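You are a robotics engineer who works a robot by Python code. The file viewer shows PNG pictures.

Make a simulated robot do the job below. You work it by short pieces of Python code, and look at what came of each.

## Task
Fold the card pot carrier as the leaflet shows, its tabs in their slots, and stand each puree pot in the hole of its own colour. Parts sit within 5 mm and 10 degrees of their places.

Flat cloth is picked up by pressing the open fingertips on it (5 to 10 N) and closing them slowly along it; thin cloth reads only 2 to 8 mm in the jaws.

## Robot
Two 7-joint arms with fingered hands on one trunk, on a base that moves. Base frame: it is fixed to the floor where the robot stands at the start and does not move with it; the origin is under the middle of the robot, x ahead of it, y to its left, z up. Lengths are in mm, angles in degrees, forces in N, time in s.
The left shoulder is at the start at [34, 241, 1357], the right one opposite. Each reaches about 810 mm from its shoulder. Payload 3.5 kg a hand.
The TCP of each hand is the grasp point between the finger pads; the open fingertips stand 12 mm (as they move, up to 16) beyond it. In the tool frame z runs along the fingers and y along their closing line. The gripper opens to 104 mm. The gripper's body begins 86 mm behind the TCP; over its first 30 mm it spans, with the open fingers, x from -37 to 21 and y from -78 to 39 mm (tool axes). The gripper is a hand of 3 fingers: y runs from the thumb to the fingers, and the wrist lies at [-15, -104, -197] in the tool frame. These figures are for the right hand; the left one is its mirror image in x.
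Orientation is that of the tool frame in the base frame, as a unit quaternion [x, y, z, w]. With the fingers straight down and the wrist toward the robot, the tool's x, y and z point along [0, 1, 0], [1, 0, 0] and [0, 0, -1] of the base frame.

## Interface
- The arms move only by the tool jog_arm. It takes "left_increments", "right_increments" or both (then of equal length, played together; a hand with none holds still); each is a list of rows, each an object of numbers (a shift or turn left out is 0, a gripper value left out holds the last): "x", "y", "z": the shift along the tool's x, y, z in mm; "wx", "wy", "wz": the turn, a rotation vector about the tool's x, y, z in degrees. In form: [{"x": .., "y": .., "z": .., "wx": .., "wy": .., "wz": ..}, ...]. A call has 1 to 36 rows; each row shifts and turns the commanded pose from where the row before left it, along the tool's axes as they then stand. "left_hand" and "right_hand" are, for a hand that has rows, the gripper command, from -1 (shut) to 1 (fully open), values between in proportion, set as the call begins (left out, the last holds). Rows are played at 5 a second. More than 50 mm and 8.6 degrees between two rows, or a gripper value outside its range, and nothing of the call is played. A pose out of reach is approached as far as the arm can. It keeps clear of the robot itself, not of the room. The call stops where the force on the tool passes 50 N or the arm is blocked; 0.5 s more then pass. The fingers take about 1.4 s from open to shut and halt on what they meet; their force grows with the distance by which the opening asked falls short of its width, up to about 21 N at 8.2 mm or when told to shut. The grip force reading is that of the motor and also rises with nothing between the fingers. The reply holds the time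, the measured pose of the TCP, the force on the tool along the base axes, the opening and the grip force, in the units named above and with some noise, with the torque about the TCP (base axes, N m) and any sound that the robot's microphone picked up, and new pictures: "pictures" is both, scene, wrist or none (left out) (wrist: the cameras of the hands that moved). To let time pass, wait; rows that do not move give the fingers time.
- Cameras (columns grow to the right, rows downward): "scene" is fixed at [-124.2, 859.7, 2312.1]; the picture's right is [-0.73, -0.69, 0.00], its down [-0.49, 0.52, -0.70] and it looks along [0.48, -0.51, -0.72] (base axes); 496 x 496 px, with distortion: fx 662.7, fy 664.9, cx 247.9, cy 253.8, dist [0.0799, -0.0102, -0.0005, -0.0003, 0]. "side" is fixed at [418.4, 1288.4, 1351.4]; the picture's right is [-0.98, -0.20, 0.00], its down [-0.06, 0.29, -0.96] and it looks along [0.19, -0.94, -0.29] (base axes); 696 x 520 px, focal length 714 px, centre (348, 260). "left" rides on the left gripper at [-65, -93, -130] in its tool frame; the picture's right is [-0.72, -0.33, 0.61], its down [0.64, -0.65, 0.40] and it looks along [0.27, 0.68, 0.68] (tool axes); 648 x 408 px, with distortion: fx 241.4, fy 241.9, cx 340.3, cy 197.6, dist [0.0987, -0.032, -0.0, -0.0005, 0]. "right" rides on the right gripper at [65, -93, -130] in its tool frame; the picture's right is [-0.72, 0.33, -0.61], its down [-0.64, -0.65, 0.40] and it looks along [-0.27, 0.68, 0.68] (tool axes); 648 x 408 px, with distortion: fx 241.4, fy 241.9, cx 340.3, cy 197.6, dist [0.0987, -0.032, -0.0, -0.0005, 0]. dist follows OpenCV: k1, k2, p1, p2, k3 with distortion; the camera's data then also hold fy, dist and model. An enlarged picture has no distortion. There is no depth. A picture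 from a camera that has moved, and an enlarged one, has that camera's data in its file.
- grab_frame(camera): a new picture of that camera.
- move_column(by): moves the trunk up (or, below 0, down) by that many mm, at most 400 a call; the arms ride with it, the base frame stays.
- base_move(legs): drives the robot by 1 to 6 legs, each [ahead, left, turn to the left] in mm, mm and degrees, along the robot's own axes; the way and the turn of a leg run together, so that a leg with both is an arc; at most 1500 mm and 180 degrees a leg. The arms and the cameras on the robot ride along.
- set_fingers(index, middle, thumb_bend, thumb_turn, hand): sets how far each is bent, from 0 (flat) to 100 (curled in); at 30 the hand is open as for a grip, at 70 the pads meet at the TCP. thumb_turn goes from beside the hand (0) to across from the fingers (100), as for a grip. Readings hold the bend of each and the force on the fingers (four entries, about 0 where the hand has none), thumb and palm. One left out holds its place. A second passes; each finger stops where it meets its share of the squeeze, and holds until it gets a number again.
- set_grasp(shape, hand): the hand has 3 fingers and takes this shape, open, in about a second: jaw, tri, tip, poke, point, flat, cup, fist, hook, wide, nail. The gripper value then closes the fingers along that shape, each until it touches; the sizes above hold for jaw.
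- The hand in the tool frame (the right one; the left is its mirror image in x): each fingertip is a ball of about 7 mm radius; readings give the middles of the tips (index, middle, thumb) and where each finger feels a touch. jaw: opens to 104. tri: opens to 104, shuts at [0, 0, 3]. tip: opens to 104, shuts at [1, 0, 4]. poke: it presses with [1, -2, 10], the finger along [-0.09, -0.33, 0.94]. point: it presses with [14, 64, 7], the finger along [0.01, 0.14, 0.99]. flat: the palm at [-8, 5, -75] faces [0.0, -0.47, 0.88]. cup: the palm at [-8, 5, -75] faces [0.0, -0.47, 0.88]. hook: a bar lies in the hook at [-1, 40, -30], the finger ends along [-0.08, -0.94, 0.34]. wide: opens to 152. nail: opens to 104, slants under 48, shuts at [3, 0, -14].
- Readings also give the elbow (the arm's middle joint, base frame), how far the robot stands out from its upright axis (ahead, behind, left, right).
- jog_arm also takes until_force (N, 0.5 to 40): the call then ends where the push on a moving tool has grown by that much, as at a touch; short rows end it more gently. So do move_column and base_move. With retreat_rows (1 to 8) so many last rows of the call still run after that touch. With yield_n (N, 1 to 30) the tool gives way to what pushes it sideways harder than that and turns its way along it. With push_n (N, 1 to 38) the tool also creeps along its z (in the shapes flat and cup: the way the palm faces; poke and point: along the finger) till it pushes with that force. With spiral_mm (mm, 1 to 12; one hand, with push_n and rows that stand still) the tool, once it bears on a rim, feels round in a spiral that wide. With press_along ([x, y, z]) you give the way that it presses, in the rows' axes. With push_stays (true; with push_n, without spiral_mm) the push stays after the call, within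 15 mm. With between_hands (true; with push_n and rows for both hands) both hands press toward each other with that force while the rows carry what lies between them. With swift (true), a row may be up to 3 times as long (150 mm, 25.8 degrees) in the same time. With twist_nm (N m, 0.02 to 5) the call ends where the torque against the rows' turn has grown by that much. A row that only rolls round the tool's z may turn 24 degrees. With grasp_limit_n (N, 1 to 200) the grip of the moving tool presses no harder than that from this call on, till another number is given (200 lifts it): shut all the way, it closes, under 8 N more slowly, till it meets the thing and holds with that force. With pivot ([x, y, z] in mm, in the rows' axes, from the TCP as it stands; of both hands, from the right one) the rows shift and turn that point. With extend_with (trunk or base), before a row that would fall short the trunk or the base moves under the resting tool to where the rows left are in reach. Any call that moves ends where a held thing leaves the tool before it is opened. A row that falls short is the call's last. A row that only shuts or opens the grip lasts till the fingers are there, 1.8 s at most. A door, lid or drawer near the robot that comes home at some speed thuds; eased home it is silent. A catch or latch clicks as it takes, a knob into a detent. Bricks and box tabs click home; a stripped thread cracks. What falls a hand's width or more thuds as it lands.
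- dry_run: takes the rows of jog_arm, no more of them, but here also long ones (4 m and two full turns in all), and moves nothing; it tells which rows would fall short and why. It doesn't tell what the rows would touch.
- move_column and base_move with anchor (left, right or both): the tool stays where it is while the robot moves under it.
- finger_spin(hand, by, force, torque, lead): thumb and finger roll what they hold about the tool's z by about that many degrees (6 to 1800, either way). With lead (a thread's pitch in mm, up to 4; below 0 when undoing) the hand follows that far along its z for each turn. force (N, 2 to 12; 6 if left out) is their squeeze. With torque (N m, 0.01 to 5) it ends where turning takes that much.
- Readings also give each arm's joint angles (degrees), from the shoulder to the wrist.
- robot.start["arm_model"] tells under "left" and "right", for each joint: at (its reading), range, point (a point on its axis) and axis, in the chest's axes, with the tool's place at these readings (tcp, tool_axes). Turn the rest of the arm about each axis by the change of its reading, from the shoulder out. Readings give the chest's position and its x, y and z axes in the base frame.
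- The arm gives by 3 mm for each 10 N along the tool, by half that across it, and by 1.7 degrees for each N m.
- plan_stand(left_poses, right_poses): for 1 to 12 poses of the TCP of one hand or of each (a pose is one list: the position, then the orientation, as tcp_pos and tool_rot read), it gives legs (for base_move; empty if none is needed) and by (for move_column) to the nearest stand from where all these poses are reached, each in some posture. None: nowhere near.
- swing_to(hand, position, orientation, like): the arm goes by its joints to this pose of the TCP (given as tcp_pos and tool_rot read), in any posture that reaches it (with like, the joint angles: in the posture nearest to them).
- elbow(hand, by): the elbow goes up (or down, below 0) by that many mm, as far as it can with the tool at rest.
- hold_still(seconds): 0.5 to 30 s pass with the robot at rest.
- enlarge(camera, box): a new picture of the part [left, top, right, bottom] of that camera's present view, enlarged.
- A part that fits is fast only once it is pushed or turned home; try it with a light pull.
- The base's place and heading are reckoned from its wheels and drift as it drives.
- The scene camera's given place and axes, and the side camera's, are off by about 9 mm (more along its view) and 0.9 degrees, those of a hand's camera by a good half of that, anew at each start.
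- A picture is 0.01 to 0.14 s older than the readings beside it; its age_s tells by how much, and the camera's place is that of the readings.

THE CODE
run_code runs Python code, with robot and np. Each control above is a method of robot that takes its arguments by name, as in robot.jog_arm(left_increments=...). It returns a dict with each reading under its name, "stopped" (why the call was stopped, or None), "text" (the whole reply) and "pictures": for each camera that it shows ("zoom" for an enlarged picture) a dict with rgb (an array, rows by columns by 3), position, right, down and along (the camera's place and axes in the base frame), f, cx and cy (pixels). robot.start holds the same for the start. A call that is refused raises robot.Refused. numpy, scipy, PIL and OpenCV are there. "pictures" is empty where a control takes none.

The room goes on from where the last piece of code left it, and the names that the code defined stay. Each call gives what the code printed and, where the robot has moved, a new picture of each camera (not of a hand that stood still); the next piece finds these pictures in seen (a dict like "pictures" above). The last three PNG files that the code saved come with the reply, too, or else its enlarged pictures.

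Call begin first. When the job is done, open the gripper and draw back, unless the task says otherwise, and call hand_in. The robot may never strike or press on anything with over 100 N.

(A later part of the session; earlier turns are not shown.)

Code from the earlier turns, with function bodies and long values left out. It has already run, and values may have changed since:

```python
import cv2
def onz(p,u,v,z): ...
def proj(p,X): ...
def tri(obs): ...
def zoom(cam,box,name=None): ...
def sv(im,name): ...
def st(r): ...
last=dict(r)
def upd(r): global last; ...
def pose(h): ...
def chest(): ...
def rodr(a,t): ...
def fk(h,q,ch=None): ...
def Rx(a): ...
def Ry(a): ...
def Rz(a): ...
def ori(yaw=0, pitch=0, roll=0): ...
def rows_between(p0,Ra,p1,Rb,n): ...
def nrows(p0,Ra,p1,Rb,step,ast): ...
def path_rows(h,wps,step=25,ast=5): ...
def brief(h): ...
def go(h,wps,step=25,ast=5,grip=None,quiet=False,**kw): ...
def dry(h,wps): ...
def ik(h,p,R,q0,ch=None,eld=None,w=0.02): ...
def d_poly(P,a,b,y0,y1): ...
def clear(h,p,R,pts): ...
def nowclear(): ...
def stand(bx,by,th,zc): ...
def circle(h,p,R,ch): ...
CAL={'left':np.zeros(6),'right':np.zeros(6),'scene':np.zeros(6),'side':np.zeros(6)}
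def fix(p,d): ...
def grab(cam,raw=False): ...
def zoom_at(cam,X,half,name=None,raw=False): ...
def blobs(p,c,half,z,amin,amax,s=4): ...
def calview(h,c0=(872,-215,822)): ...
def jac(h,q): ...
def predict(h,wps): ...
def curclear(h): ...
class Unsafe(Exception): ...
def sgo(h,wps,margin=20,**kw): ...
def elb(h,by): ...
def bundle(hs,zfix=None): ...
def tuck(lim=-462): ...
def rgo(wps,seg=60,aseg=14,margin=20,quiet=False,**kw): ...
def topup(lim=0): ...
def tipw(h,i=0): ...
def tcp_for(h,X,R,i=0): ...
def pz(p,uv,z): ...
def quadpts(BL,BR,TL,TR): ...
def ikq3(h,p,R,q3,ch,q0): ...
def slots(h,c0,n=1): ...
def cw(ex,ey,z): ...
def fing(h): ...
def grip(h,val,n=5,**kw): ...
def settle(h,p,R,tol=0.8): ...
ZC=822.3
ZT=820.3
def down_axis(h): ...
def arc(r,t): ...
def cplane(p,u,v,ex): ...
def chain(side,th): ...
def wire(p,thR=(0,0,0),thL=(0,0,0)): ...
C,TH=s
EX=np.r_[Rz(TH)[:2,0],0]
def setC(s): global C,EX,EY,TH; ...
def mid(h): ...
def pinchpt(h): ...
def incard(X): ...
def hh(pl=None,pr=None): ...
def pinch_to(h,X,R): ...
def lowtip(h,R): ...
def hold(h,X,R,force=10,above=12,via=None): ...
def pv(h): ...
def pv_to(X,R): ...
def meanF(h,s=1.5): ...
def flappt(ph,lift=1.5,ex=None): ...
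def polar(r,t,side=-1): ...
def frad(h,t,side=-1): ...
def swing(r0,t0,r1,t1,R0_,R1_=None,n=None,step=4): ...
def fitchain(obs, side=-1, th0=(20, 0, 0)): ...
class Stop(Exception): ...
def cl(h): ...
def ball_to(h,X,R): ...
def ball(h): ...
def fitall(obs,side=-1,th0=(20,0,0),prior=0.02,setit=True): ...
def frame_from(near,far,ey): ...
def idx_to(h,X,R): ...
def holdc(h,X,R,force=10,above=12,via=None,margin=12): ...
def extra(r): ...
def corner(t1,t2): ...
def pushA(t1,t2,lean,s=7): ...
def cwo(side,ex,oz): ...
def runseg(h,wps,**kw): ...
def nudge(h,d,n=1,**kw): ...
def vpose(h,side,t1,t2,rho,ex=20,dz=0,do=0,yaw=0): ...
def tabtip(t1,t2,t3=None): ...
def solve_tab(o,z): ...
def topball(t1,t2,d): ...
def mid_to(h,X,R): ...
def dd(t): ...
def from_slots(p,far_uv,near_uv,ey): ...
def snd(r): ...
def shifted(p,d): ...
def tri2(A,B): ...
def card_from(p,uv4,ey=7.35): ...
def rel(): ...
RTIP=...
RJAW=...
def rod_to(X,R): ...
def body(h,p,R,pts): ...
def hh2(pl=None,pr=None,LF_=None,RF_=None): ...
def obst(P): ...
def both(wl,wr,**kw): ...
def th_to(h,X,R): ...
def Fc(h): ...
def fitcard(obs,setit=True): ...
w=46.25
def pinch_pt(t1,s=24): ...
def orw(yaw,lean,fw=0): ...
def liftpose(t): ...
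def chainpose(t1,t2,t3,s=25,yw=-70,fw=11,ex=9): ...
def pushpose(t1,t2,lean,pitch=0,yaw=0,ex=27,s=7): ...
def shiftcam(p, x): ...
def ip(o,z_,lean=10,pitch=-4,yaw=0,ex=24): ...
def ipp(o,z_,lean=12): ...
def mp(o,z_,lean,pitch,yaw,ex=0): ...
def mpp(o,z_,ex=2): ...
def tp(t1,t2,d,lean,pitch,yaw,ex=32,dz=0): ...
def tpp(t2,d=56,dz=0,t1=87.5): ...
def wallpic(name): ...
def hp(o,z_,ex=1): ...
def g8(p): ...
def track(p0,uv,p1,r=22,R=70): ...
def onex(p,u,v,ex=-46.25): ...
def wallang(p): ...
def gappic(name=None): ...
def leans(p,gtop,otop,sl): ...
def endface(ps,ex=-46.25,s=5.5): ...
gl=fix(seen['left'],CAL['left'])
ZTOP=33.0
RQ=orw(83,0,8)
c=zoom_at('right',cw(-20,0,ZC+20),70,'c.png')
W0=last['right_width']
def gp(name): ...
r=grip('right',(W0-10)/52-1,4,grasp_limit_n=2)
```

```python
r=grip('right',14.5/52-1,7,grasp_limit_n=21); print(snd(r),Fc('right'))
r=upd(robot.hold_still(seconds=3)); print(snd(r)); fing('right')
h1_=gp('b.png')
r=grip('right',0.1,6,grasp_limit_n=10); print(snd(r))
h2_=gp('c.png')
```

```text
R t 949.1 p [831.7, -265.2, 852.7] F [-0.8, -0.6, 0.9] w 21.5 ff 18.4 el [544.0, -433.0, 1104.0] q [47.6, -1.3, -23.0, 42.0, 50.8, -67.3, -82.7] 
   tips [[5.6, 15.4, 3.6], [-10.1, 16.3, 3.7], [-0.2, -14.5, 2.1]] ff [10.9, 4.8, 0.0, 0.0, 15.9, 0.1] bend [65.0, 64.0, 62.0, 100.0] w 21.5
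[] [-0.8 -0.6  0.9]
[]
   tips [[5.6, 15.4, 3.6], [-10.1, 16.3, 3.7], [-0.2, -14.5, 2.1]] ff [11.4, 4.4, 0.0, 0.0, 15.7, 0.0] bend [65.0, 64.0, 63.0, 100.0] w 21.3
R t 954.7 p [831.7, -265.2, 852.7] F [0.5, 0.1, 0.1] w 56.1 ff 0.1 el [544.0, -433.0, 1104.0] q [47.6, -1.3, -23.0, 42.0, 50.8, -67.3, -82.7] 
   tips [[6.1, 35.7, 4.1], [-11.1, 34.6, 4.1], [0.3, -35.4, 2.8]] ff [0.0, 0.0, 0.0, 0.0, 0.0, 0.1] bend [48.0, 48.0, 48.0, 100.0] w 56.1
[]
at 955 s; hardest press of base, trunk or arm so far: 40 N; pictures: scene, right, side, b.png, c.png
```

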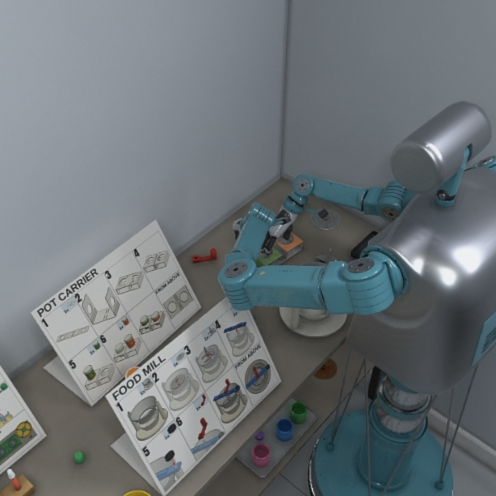

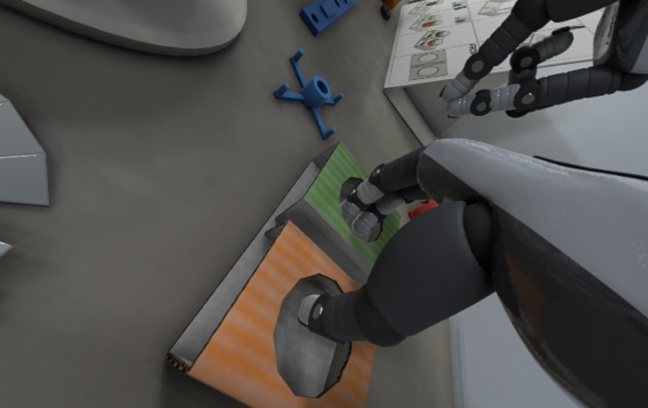

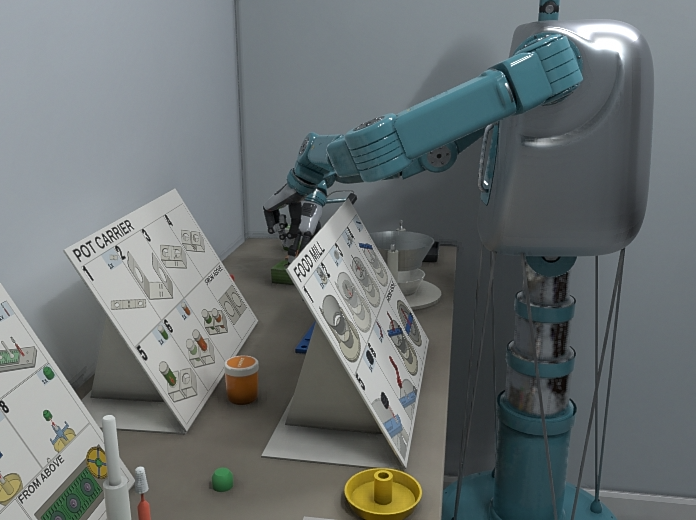

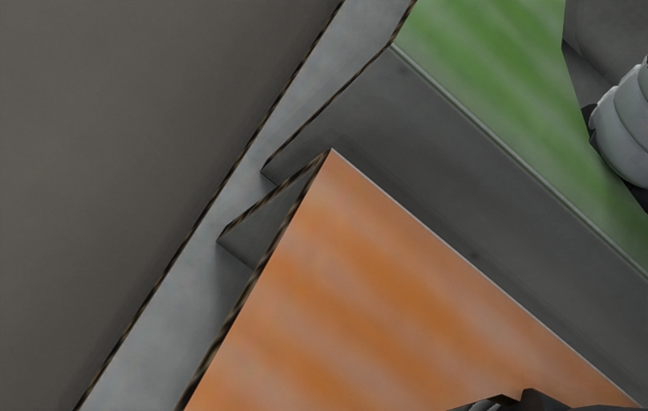

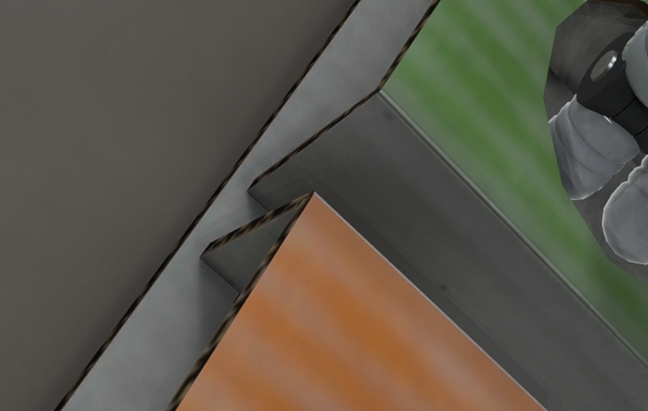

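```python
tuck(-455)
r=sgo('right',[(cw(-25,15,ZC+85),orw(55,0,8))],margin=15,step=8,ast=4) if False else sgo('right',[(pose('right')[0]+[0,0,40],None)],margin=15,step=6)
rgo([(cw(-45,-25,ZC+90),orw(25,8,12))],margin=15,step=10,ast=5)
print(incard(grab('right')['position']),hh2(LF_=[(-a_,b_,c_,d_) for a_,b_,c_,d_ in RTIP],RF_=RJAW))
c=zoom_at('right',cw(-46,0,ZC+18),70,'c.png')
a=zoom_at('right',cw(-46,45,ZC+18),36,'a.png')
b=zoom_at('right',cw(-46,-45,ZC+18),36,'b.png')
```

```text
R t 956.6 p [833.1, -265.4, 893.6] F [-0.1, 0.1, 0.3] w 56.1 ff 0.1 el [541.9, -442.2, 1099.8] q [46.7, 0.6, -23.5, 53.0, 49.7, -73.8, -75.4] 
   elbow forecast [ 539.7 -441.6 1101.3] min clear wallR 86
R t 959.5 p [789.8, -291.2, 911.9] F [-0.4, -0.3, -0.1] w 56.1 ff 0.0 el [417.9, -492.8, 1024.8] q [19.1, 11.8, -26.6, 98.2, 19.6, -55.3, 1.4] 
    {'millleaf': 347, 'potleaf': 364, 'mill': 39, 'wallR': 36, 'wallB': 261, 'imp': 108}
[-175.4  -16.   190.8] (101, (8, 9))
at 960 s; hardest press of base, trunk or arm so far: 40 N; pictures: scene, right, side, c.png, a.png, b.png
```

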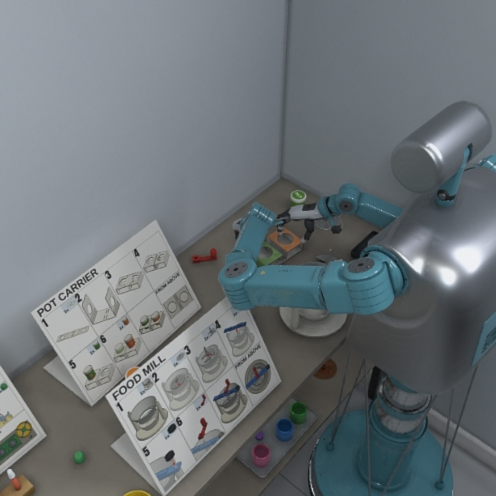

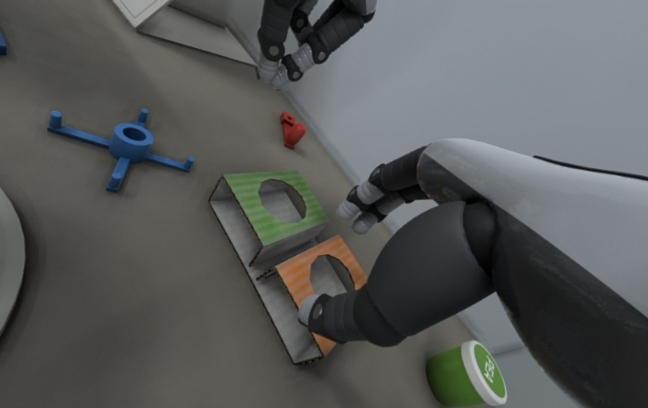

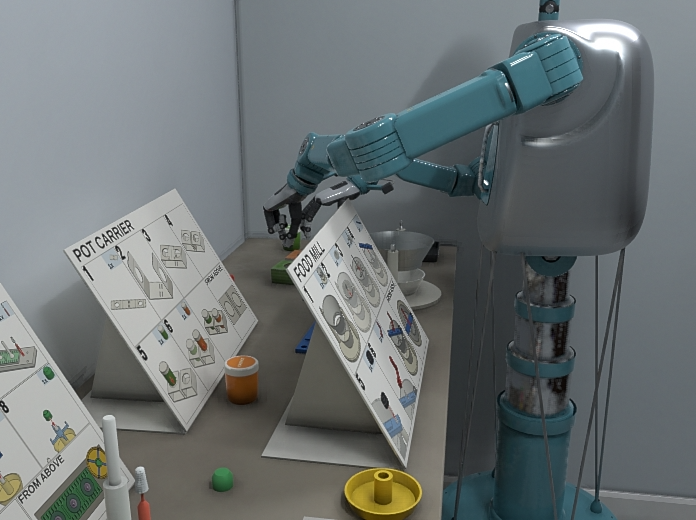

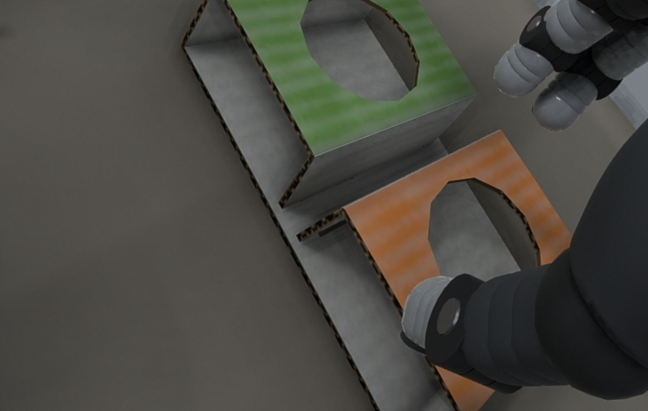

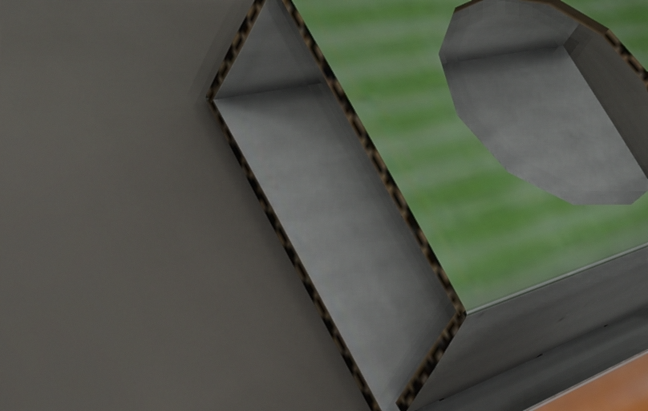

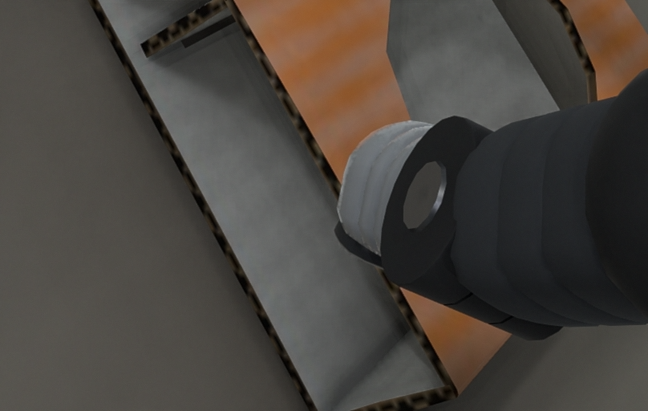

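```python
a=fix(zoom('right',[150,160,340,280],'a.png'),CAL['right']); b=fix(zoom('right',[205,250,395,370],'b.png'),CAL['right'])
```

```text
at 960 s; hardest press of base, trunk or arm so far: 40 N; pictures: a.png, b.png
```

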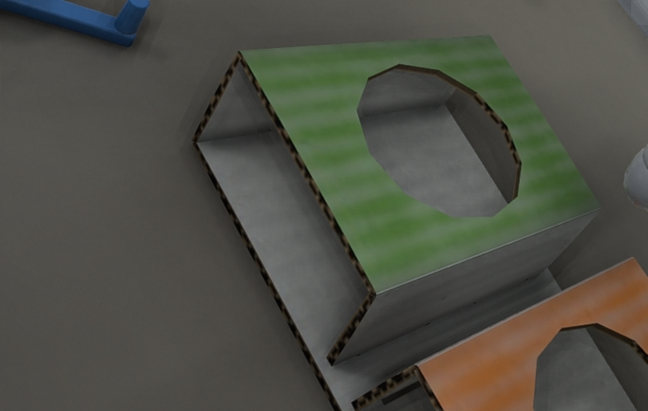

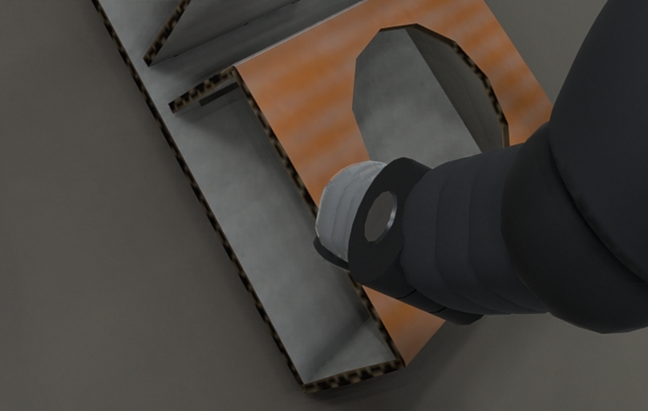

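```python
x=fitcard([(a,199,142,(-w,75.6)),(b,305,384,(-w,-75.6))])
sv(endface([b,a]),'c.png')
print('green wall',onex(a,199,142),onex(a,239,59),'outer',onex(a,241,50),onex(a,377,293))
print('orange wall',onex(b,305,384),onex(b,394,360),'outer',onex(b,406,367),onex(b,235,64))
```

```text
card [ 834.2 -266.3   -4.8] rms 0.3
green wall [-46.3  76.   -0. ] [-46.2  80.2  30.8] outer [-46.3  81.2  33.2] [-46.3   9.8  32.8]
orange wall [-46.3 -76.    0. ] [-46.3 -78.7  30.8] outer [-46.3 -80.9  33. ] [-46.2  -9.   33. ]
at 960 s; hardest press of base, trunk or arm so far: 40 N; pictures: c.png
```

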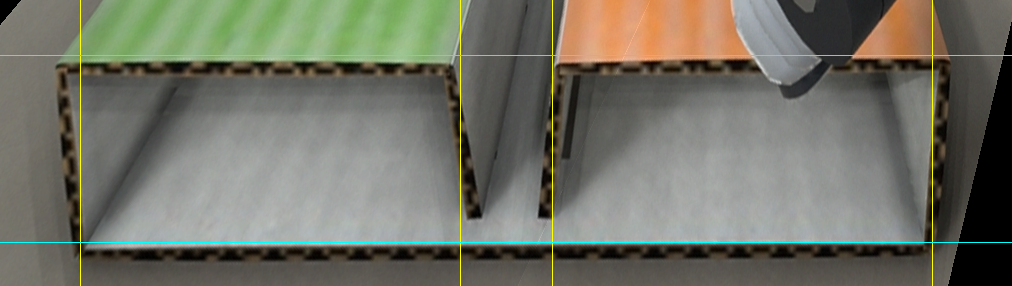

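```python
RQ=orw(88,0,8)
rgo([(cw(0,-10,ZC+85),orw(60,0,8)),(cw(-2,0,ZC+70),RQ)],margin=15,step=12,ast=5)
tuck(-455)
r=sgo('right',[(cw(-2.5,0,ZC+37.3),RQ)],margin=15,step=5,until_force=2.5); print([incard(tipw('right',i)) for i in range(3)])
r=grip('right',30/52-1,7,grasp_limit_n=5); print(snd(r),Fc('right'),last.get('right_touch'))
c=zoom_at('right',cw(-10,0,ZC+25),45,'c.png'); a=zoom_at('left',cw(-10,0,ZC+25),55,'a.png')
```

```text
R t 966.7 p [830.3, -265.8, 892.0] F [-0.9, -0.5, -0.1] w 56.1 ff 0.0 el [544.0, -463.0, 1107.2] q [48.4, 5.5, -35.1, 54.3, 58.2, -68.4, -69.2] 
    {'millleaf': 378, 'potleaf': 306, 'mill': 109, 'wallR': 66, 'wallB': 203, 'imp': 109}
R t 969.5 p [833.5, -267.2, 859.4] F [0.2, -0.1, -0.1] w 56.1 ff 0.1 el [543.2, -441.8, 1104.6] q [47.7, 1.7, -30.0, 45.7, 55.1, -65.7, -76.5] 
   elbow forecast [ 541.4 -446.3 1100.5] min clear wallR 84
[array([-4.8, 34.9, 32.4]), array([12.2, 33.2, 34.7]), array([ -2.3, -38.5,  34.7])]
R t 971.4 p [833.3, -266.8, 859.6] F [0.1, 0.3, -0.1] w 37.6 ff 5.1 el [543.2, -441.8, 1104.6] q [47.7, 1.7, -30.0, 45.9, 55.0, -65.8, -76.4] 
   tips [[6.2, 24.4, 4.2], [-11.1, 24.3, 4.4], [0.9, -25.9, 1.5]] ff [2.6, 1.2, 0.1, 0.0, 3.6, 0.0] bend [57.0, 56.0, 55.0, 100.0] w 37.6
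[] [ 0.1  0.3 -0.1] [[7.8, 19.0, 2.9], [-11.3, 20.0, 4.6], [0.9, -19.5, 2.6]]
at 971 s; hardest press of base, trunk or arm so far: 40 N; pictures: scene, right, side, c.png, a.png
```

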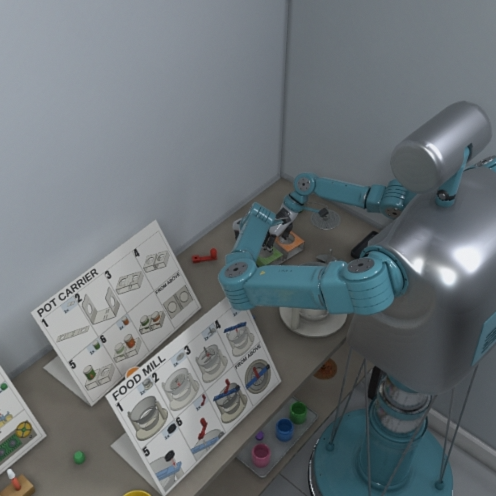

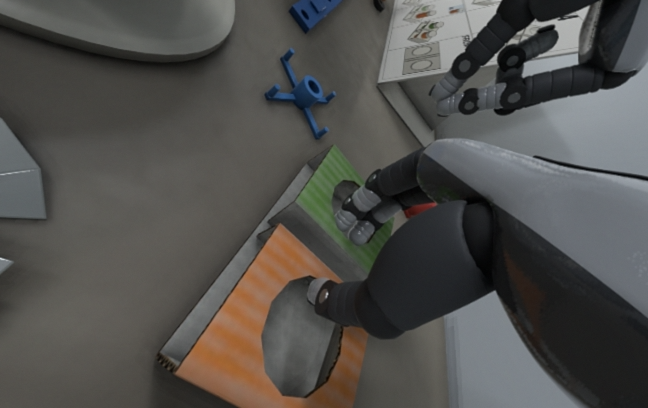

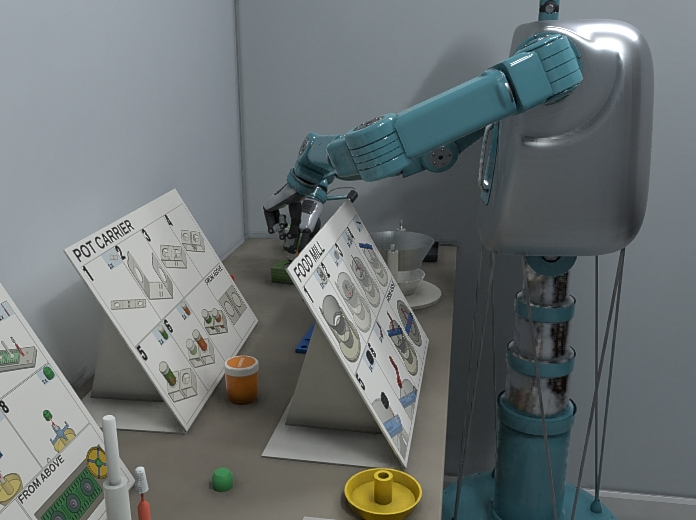

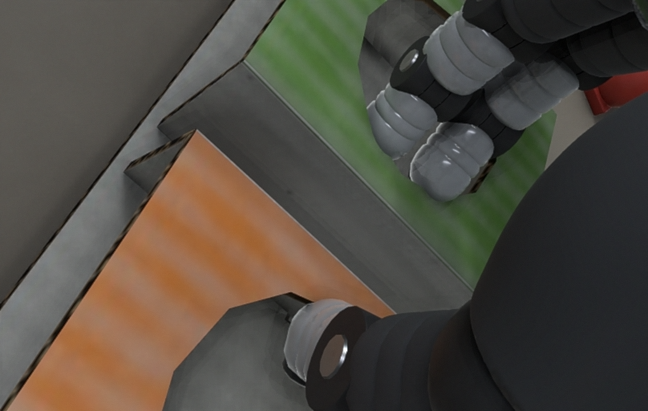

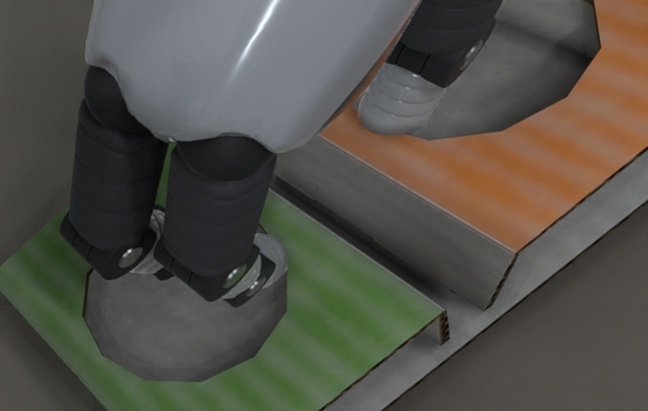

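```python
for lim,wd in ((10,27),(15,26),(21,25)):
    r=grip('right',wd/52-1,6,grasp_limit_n=lim); print(lim,snd(r),Fc('right'),last.get('right_touch'))
    if last['right_width']<31.5: break
c=zoom_at('right',cw(-10,0,ZC+25),45,'b.png')
r=grip('right',25/52-1,5,grasp_limit_n=3); print(snd(r))
c=zoom_at('right',cw(-10,0,ZC+25),45,'c.png'); a=zoom_at('left',cw(-10,0,ZC+25),55,'a.png')
```

```text
R t 972.8 p [833.3, -266.8, 859.6] F [0.6, 0.1, 0.8] w 34.8 ff 10.0 el [543.2, -441.8, 1104.6] q [47.6, 1.7, -30.0, 45.9, 55.0, -65.8, -76.4] 
   tips [[6.2, 24.4, 4.2], [-11.1, 24.3, 4.4], [0.2, -24.7, 2.8]] ff [6.0, 3.1, 0.0, 0.0, 9.1, 0.0] bend [57.0, 57.0, 57.0, 100.0] w 34.8
10 [] [0.6 0.2 0.8] [[6.7, 18.2, 4.4], [-11.9, 18.8, 4.7], [1.2, -19.1, 3.1]]
R t 974.2 p [833.3, -266.8, 859.6] F [0.1, 0.7, 0.7] w 34.0 ff 15.0 el [543.2, -441.8, 1104.6] q [47.6, 1.7, -30.0, 45.9, 55.0, -65.7, -76.4] 
   tips [[5.8, 23.2, 4.1], [-11.1, 24.4, 2.7], [-0.5, -23.8, 2.7]] ff [9.0, 5.0, 0.0, 0.0, 13.7, 0.0] bend [58.0, 57.0, 57.0, 100.0] w 34.0
15 [] [0.  0.7 0.7] [[6.1, 19.0, 3.5], [-11.8, 21.0, 4.7], [-0.8, -18.8, 2.5]]
R t 975.6 p [833.3, -266.8, 859.6] F [-0.7, 0.2, -0.6] w 32.7 ff 20.1 el [543.8, -442.4, 1101.9] q [47.6, 1.7, -30.0, 45.9, 55.0, -65.8, -76.4] 
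   tips [[5.8, 23.2, 4.1], [-11.1, 24.4, 2.7], [-1.2, -24.0, 2.9]] ff [11.6, 7.0, 0.1, 0.0, 18.6, 0.1] bend [58.0, 58.0, 58.0, 100.0] w 32.7
21 [] [-0.7  0.1 -0.6] [[7.2, 19.4, 3.5], [-11.3, 19.2, 4.6], [0.0, -19.7, 3.0]]
R t 976.7 p [833.3, -266.9, 859.5] F [-0.1, 0.0, 0.9] w 34.4 ff 4.0 el [542.9, -442.0, 1105.6] q [47.7, 1.7, -30.0, 45.9, 55.0, -65.8, -76.4] 
   tips [[6.2, 24.1, 4.2], [-11.1, 24.4, 2.7], [-0.6, -24.7, 3.5]] ff [2.4, 1.7, 0.0, 0.1, 4.2, 0.0] bend [57.0, 57.0, 57.0, 100.0] w 34.4
[]
at 977 s; hardest press of base, trunk or arm so far: 40 N; pictures: scene, side, b.png, c.png, a.png
```

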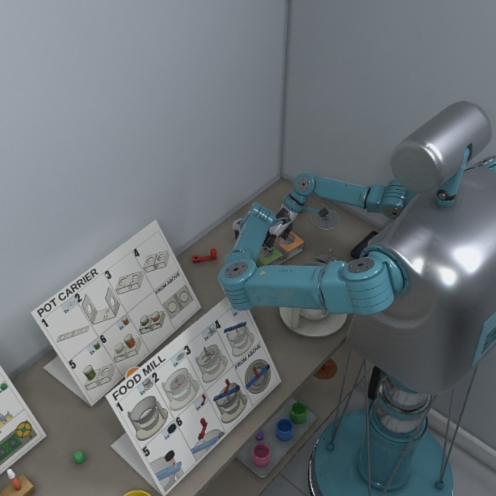

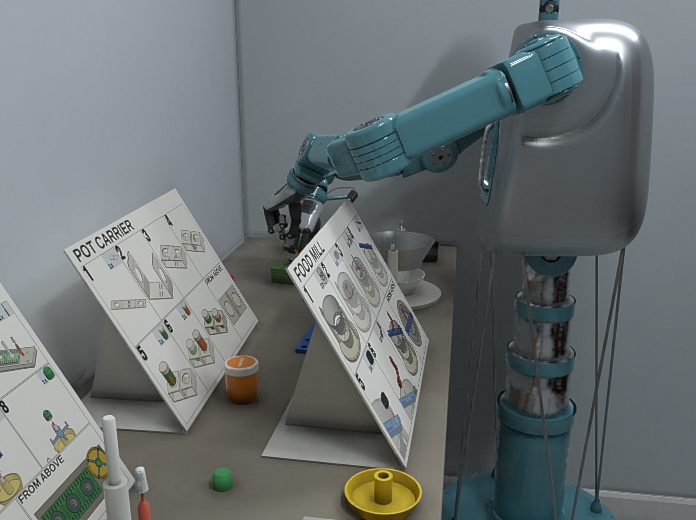

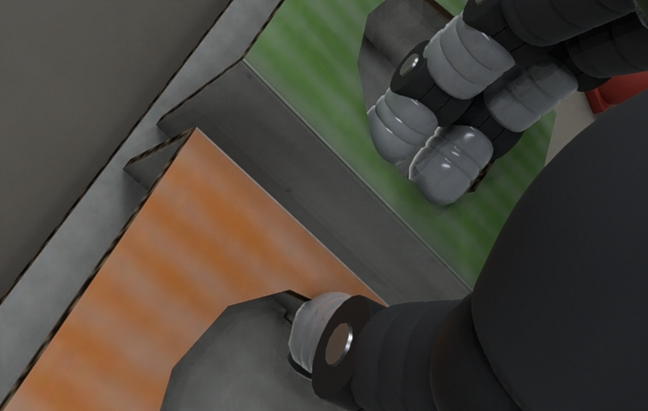

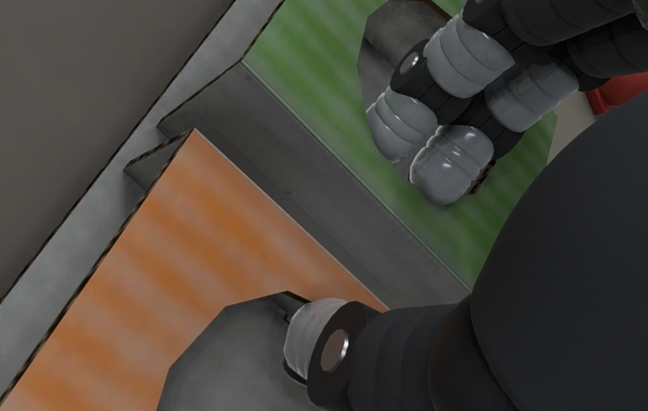

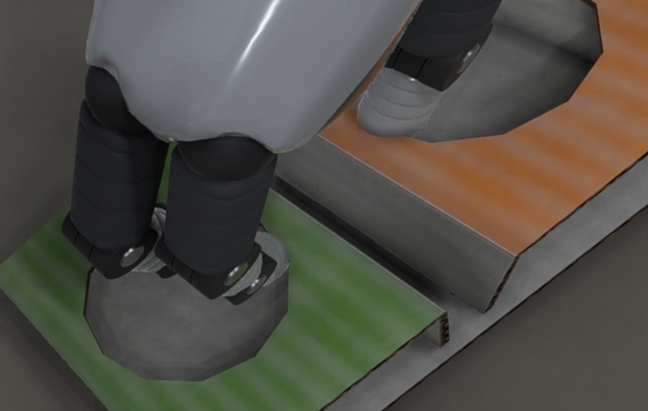

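```python
r=grip('right',0.1,6,grasp_limit_n=10); print(snd(r))
tuck(-455)
r=sgo('right',[(pose('right')[0]+[0,0,40],None)],margin=15,step=6)
r=grip('right',-0.8,3)
rgo([(cw(-20,-35,ZC+90),orw(30,8,8)),(cw(-25,-45,ZC+88),ori(TH,10,10))],margin=15,step=10,ast=5)
print(incard(grab('right')['position']))
c=zoom_at('right',cw(-46,0,ZC+16),22,'c.png')
a=zoom_at('right',cw(-46,48,ZC+18),36,'a.png')
b=zoom_at('right',cw(-46,-48,ZC+18),36,'b.png')
```

```text
R t 979.1 p [833.3, -266.8, 859.6] F [-0.1, 0.5, 0.2] w 56.0 ff 0.0 el [542.9, -442.0, 1105.6] q [47.7, 1.7, -30.0, 45.9, 55.0, -65.8, -76.3] 
   tips [[6.2, 36.9, 4.1], [-10.6, 35.3, 4.1], [-0.8, -37.3, 2.6]] ff [0.0, 0.0, 0.0, 0.0, 0.1, 0.1] bend [48.0, 48.0, 49.0, 100.0] w 56.0
[]
R t 981.0 p [833.7, -266.7, 900.1] F [0.8, -0.7, -0.6] w 56.0 ff 0.0 el [545.1, -457.9, 1102.7] q [47.6, 3.8, -30.2, 55.6, 54.0, -71.6, -69.5] 
   elbow forecast [ 542.9 -456.4 1102.7] min clear wallR 73
R t 982.7 p [833.8, -266.5, 900.2] F [-1.1, 0.0, 0.2] w 10.5 ff 0.0 el [545.1, -457.9, 1102.7] q [47.6, 3.8, -30.1, 55.5, 54.0, -71.6, -69.5] 
   tips [[6.4, 12.1, 3.0], [-11.0, 13.3, 4.0], [-0.2, -14.2, 2.9]] ff [0.1, 0.1, 0.0, 0.0, 0.0, 0.0] bend [66.0, 66.0, 66.0, 100.0] w 10.5
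R t 988.3 p [806.8, -309.4, 911.0] F [0.8, 0.8, -1.2] w 10.5 ff 0.0 el [434.3, -494.6, 1029.5] q [23.1, 12.3, -35.4, 97.5, -4.1, -65.1, 47.6] 
    {'millleaf': 314, 'potleaf': 352, 'mill': 48, 'wallR': 37, 'wallB': 248, 'imp': 111}
[-131.7    4.   204.7]
at 988 s; hardest press of base, trunk or arm so far: 40 N; pictures: scene, right, side, c.png, a.png, b.png
```

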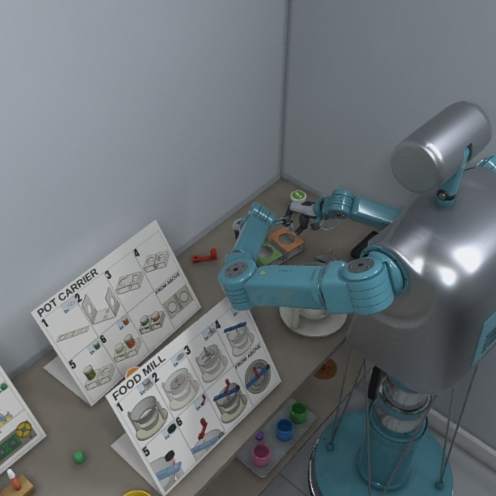

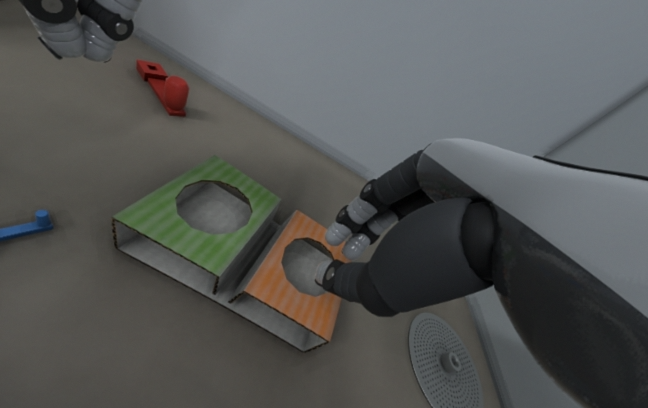

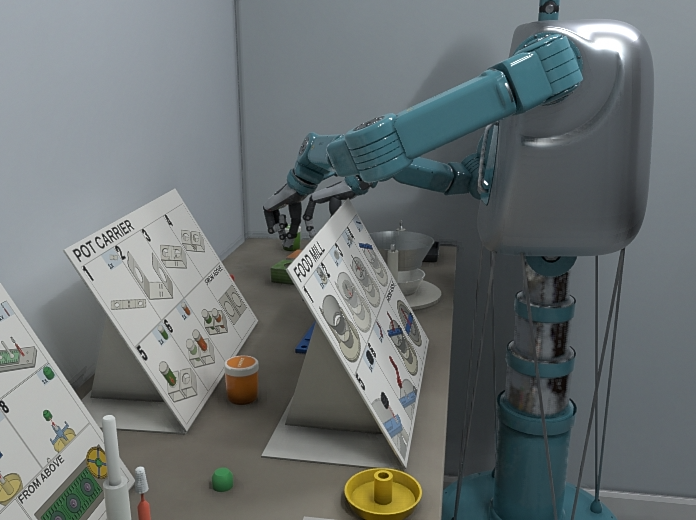

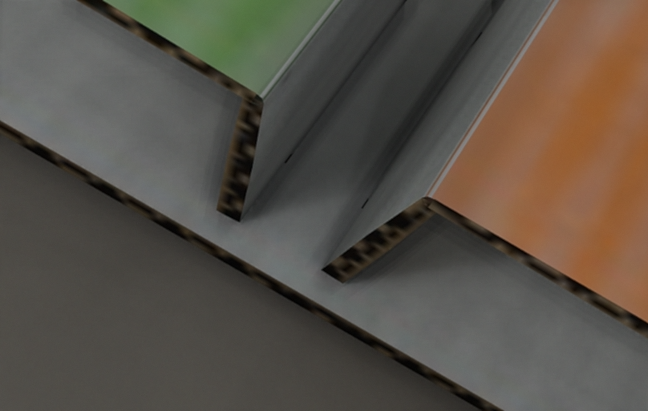

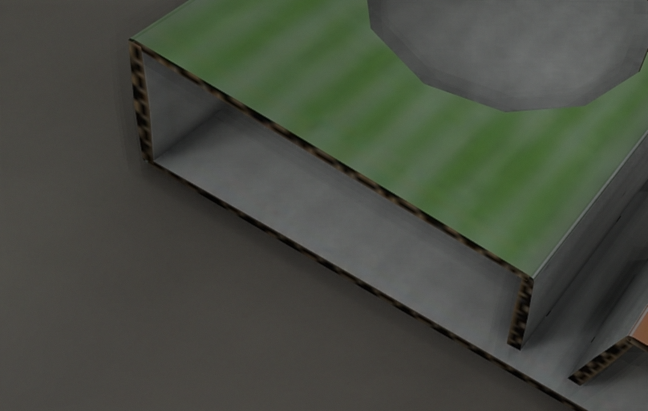

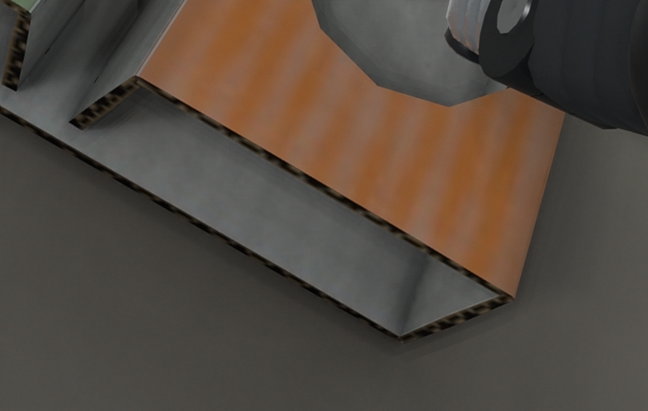

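```python
x=fitcard([(a,153,160,(-w,75.8)),(b,401,337,(-w,-75.8))])
def ang(p,foot,top,zf=0.0,zt=32.0):
    F_=incard(onz(p,*foot,ZC+zf)); T_=incard(onz(p,*top,ZC+zt)); return F_,T_,round(float(np.degrees(np.arctan2(abs(T_[1])-abs(F_[1]),zt-zf))),1)
print('green flap outer',ang(c,(240,221),(263,99),0.2,32)); print('green flap inner',ang(c,(217,209),(243,97),0,31))
print('orange flap outer',ang(c,(321,269),(426,196),0.2,32)); print('orange flap inner',ang(c,(343,283),(432,213),0,31))
print('green wall',ang(a,(153,160),(142,49),0,31),'orange wall',ang(b,(401,337),(499,295),0,31))
print('slots',incard(onz(c,286,163,ZC)),incard(onz(c,362,207,ZC)))
sv(endface([b,a]),'c.png')
```

```text
card [ 832.9 -266.9   -7.4] rms 0.37
green flap outer (array([-43. ,   5.3,   0.2]), array([-45.9,   9.5,  32. ]), 7.5)
green flap inner (array([-43.,   8.,   0.]), array([-46.2,  11.2,  31. ]), 5.9)
orange flap outer (array([-43.1,  -5. ,   0.2]), array([-45.9,  -8.9,  32. ]), 7.0)
orange flap inner (array([-43.1,  -7.9,   0. ]), array([-46.6, -10.3,  31. ]), 4.4)
green wall (array([-46.3,  76.3,   0. ]), array([-45.7,  79.7,  31. ]), 6.3) orange wall (array([-46.2, -76.3,   0. ]), array([-45.9, -78.9,  31. ]), 4.8)
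slots [-35.1   5.    0. ] [-35.   -4.9   0. ]
at 988 s; hardest press of base, trunk or arm so far: 40 N; pictures: c.png
```

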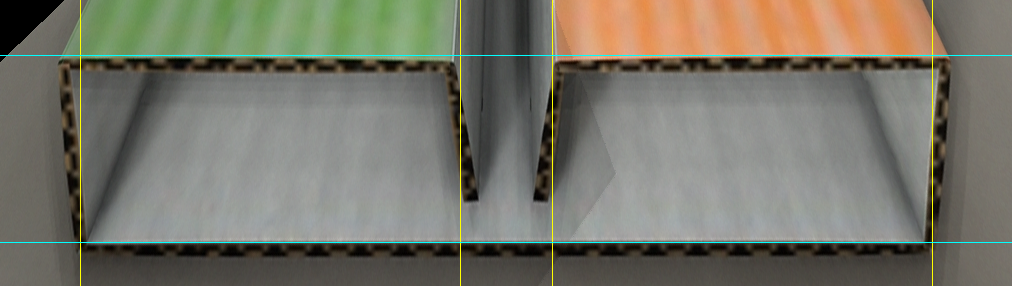

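```python
p=zoom('scene',[25,215,210,410],'a.png')
p=zoom('side',[130,230,270,420],'b.png')
c=zoom_at('scene',[920,-477,860],70,'c.png')
```

```text
at 988 s; hardest press of base, trunk or arm so far: 40 N; pictures: a.png, b.png, c.png
```

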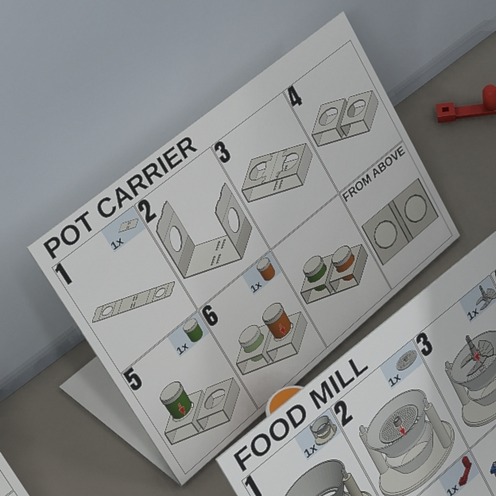

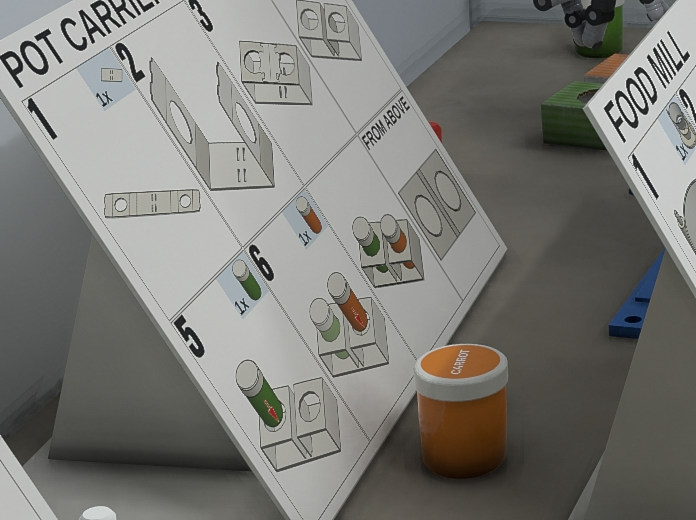

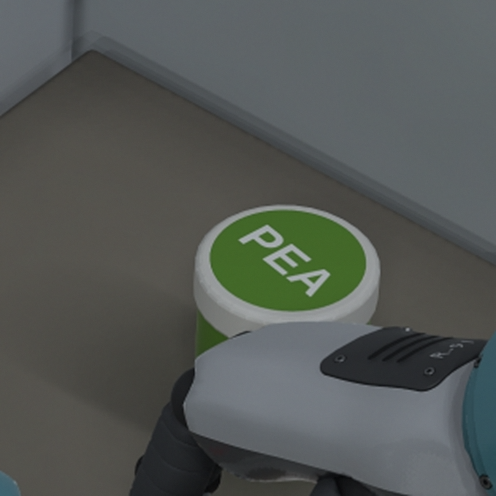

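```python
for yaw in (0,-15,-30):
  for roll in (0,-8):
    R=ori(yaw,0,roll); wp=[((850,-400,950),R),((920,-477,930),R),((920,-477,872),R)]
    w_,err,el,q=predict('right',wp); print(yaw,roll,w_['wallR'],w_['wallB'],round(err,1),el.round(),q.round())
grip('right',0.7,5,grasp_limit_n=12)
RPp=ori(-15,0,0)
rgo([((850,-390,950),RPp),((895,-445,945),RPp)],margin=15,step=12,ast=4)
c=zoom_at('right',[920,-477,860],55,'c.png')
```

```text
0 0 -9 118 0.0 [ 540. -518. 1114.] [ 49.  16. -31.  48.  25. -49.  11.]
0 -8 1 118 0.0 [ 543. -509. 1113.] [ 49.  14. -34.  49.  15. -52.  16.]
-15 0 14 119 0.0 [ 540. -500. 1107.] [ 48.  12. -28.  49.   9. -55.  31.]
-15 -8 27 116 0.0 [ 550. -485. 1115.] [ 50.  10. -31.  46.   2. -57.  34.]
-30 0 39 120 0.0 [ 548. -477. 1111.] [ 49.   7. -25.  46.  -4. -60.  48.]
-30 -8 42 114 0.0 [ 566. -456. 1132.] [ 54.   4. -29.  35.  -9. -61.  49.]
R t 990.2 p [806.6, -309.3, 910.9] F [-0.6, -0.3, 0.1] w 90.8 ff 0.1 el [434.3, -494.6, 1029.5] q [23.1, 12.3, -35.4, 97.5, -4.1, -65.1, 47.5] 
   tips [[5.8, 51.6, 3.8], [-11.1, 50.8, 4.5], [0.8, -52.5, 3.1]] ff [0.1, 0.0, 0.1, 0.0, 0.0, 0.0] bend [35.0, 36.0, 35.0, 98.0] w 90.8
R t 997.2 p [894.4, -443.8, 943.9] F [0.4, -0.4, -0.7] w 90.9 ff 0.1 el [525.3, -499.6, 1092.6] q [43.0, 11.3, -22.4, 72.4, 4.6, -74.2, 31.3] 
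    {'millleaf': 444, 'potleaf': 402, 'mill': 197, 'wallR': 32, 'wallB': 143, 'imp': 210}
at 997 s; hardest press of base, trunk or arm so far: 40 N; pictures: scene, right, side, c.png
```

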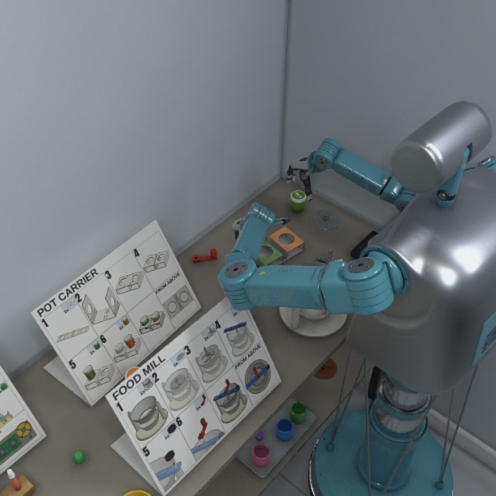

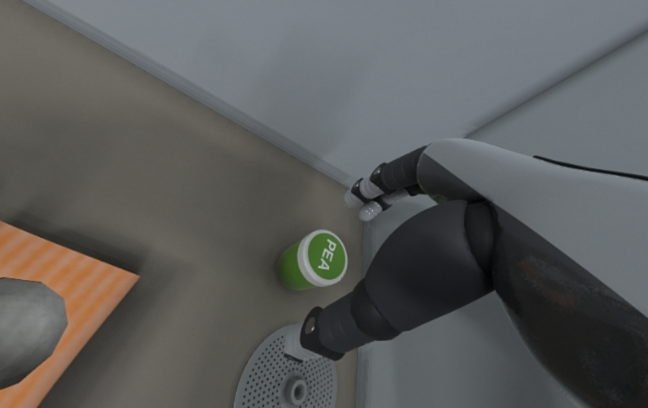

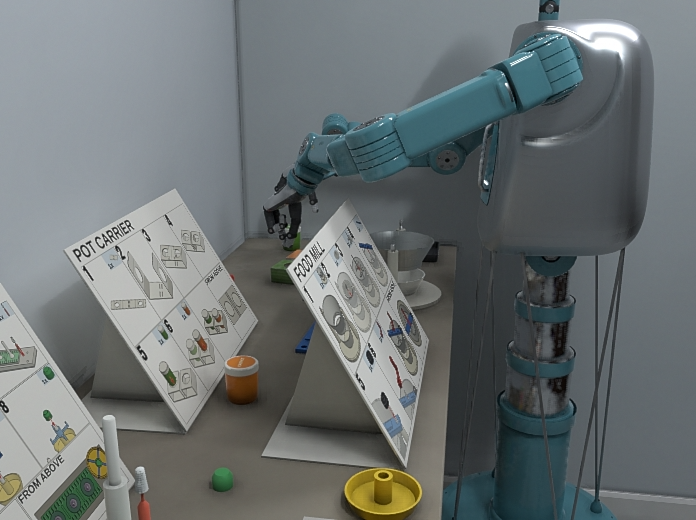

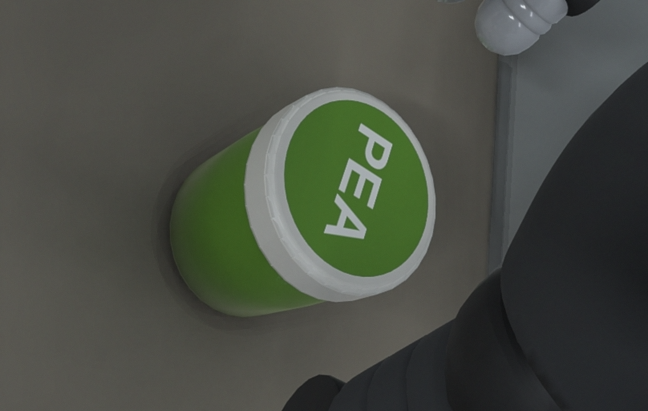

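```python
def green_disc(p,seed):
    im=np.asarray(p['rgb']).astype(int); hsv=cv2.cvtColor(im.astype(np.uint8),cv2.COLOR_RGB2HSV)
    m=(hsv[...,1]>110).astype(np.uint8); n,lab=cv2.connectedComponents(m); k=lab[seed[1],seed[0]]
    cs,_=cv2.findContours((lab==k).astype(np.uint8),cv2.RETR_EXTERNAL,cv2.CHAIN_APPROX_NONE); return max(cs,key=len)[:,0,:].astype(float)
def circfit(P):
    A=np.c_[2*P,np.ones(len(P))]; s=np.linalg.lstsq(A,(P**2).sum(1),rcond=None)[0]; r_=np.sqrt(s[2]+s[0]**2+s[1]**2)
    return s[:2],r_,np.std(np.linalg.norm(P-s[:2],axis=1))
ct=green_disc(c,(310,170))[::8]
for H in (878,881,884,887,890): print(H,circfit(np.array([onz(c,u,v,H)[:2] for u,v in ct])))
for zb in (ZT+1,ZT+3): print('bottom',circfit(np.array([onz(c,u,v,zb)[:2] for u,v in [(170,215),(170,238),(175,260),(190,290),(215,310),(245,316)]])))
a=zoom_at('left',[920,-477,860],55,'a.png'); b=zoom_at('scene',[920,-477,860],60,'b.png')
```

```text
878 (array([ 921.9, -475.5]), np.float64(22.054563413772946), np.float64(0.0872363347362042))
881 (array([ 920.5, -473.6]), np.float64(21.70648893331336), np.float64(0.08585953387545123))
884 (array([ 919. , -471.7]), np.float64(21.358414452805018), np.float64(0.08448273301469515))
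887 (array([ 917.6, -469.8]), np.float64(21.01033997238471), np.float64(0.08310593215395493))
890 (array([ 916.1, -467.9]), np.float64(20.662265491887858), np.float64(0.08172913129320354))
bottom (array([ 921.1, -474.4]), np.float64(23.580178572668196), np.float64(0.16441034069383764))
bottom (array([ 920.3, -473.4]), np.float64(23.38907950603121), np.float64(0.16307792234282073))
at 997 s; hardest press of base, trunk or arm so far: 40 N; pictures: a.png, b.png
```

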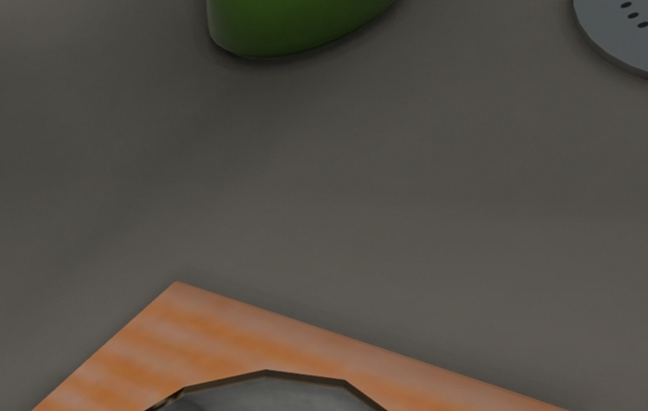

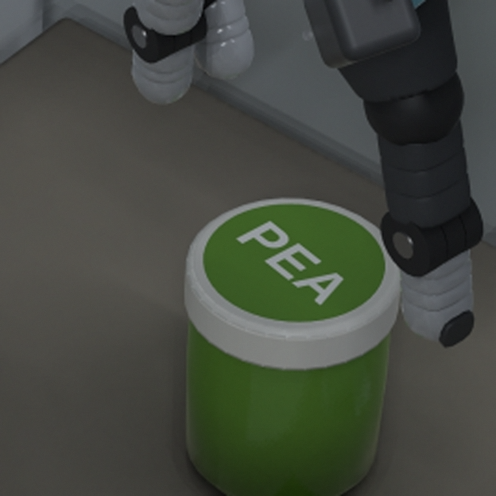

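```python
PEA=np.array([920.6,-473.7]); RPp=ori(-30,0,0)
def over(xy,z,R,sx=1): return (np.r_[xy,z]-R@np.array([-1.5*sx,0,0]),R)
grip('right',0.55,3)
rgo([over(PEA,925,RPp)],margin=15,step=10,ast=4)
tuck(-455)
r=sgo('right',[over(PEA,872,RPp)],margin=15,step=5,until_force=3)
c=zoom_at('right',np.r_[PEA,862],55,'a.png')
if not r['stopped']:
    r=grip('right',-0.45,7,grasp_limit_n=12); print(last.get('right_touch'),last['right_force'])
c=zoom_at('right',np.r_[PEA,862],55,'c.png')
```

```text
R t 998.8 p [894.3, -443.8, 943.8] F [-0.5, 0.2, -0.5] w 80.9 ff 0.0 el [523.7, -494.7, 1090.7] q [42.9, 11.3, -22.4, 72.4, 4.5, -74.2, 31.3] 
   tips [[5.9, 47.3, 4.0], [-10.4, 47.5, 3.8], [-0.7, -48.0, 3.2]] ff [0.1, 0.0, 0.0, 0.0, 0.0, 0.0] bend [39.0, 39.0, 39.0, 99.0] w 80.9
R t 1000.7 p [921.1, -473.0, 924.9] F [-0.3, 0.3, -0.2] w 80.7 ff 0.1 el [544.8, -471.2, 1111.0] q [48.4, 6.0, -18.3, 56.0, -7.3, -69.7, 42.2] 
    {'millleaf': 476, 'potleaf': 400, 'mill': 189, 'wallR': 56, 'wallB': 118, 'imp': 204}
R t 1003.8 p [922.1, -472.1, 873.6] F [-0.1, 0.4, 0.7] w 80.7 ff 0.1 el [549.7, -463.4, 1114.9] q [49.4, 4.1, -18.8, 43.1, -9.3, -59.0, 45.7] 
   elbow forecast [ 548.1 -464.  1109.7] min clear wallR 66
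R t 1006.2 p [921.9, -472.1, 873.5] F [0.0, 0.0, -0.6] w 42.7 ff 11.9 el [549.7, -463.4, 1114.9] q [49.4, 4.1, -18.8, 43.1, -9.3, -59.1, 45.7] 
   tips [[6.4, 28.1, 3.8], [-11.5, 27.7, 3.6], [-0.1, -30.8, 2.7]] ff [5.7, 4.3, 0.1, 0.0, 10.8, 0.0] bend [54.0, 54.0, 54.0, 100.0] w 42.7
[[5.0, 23.9, 2.1], [-9.9, 23.7, 2.6], [-0.9, -26.4, 3.3]] [0.0, 0.0, -0.6]
at 1006 s; hardest press of base, trunk or arm so far: 40 N; pictures: scene, right, side, a.png, c.png
```

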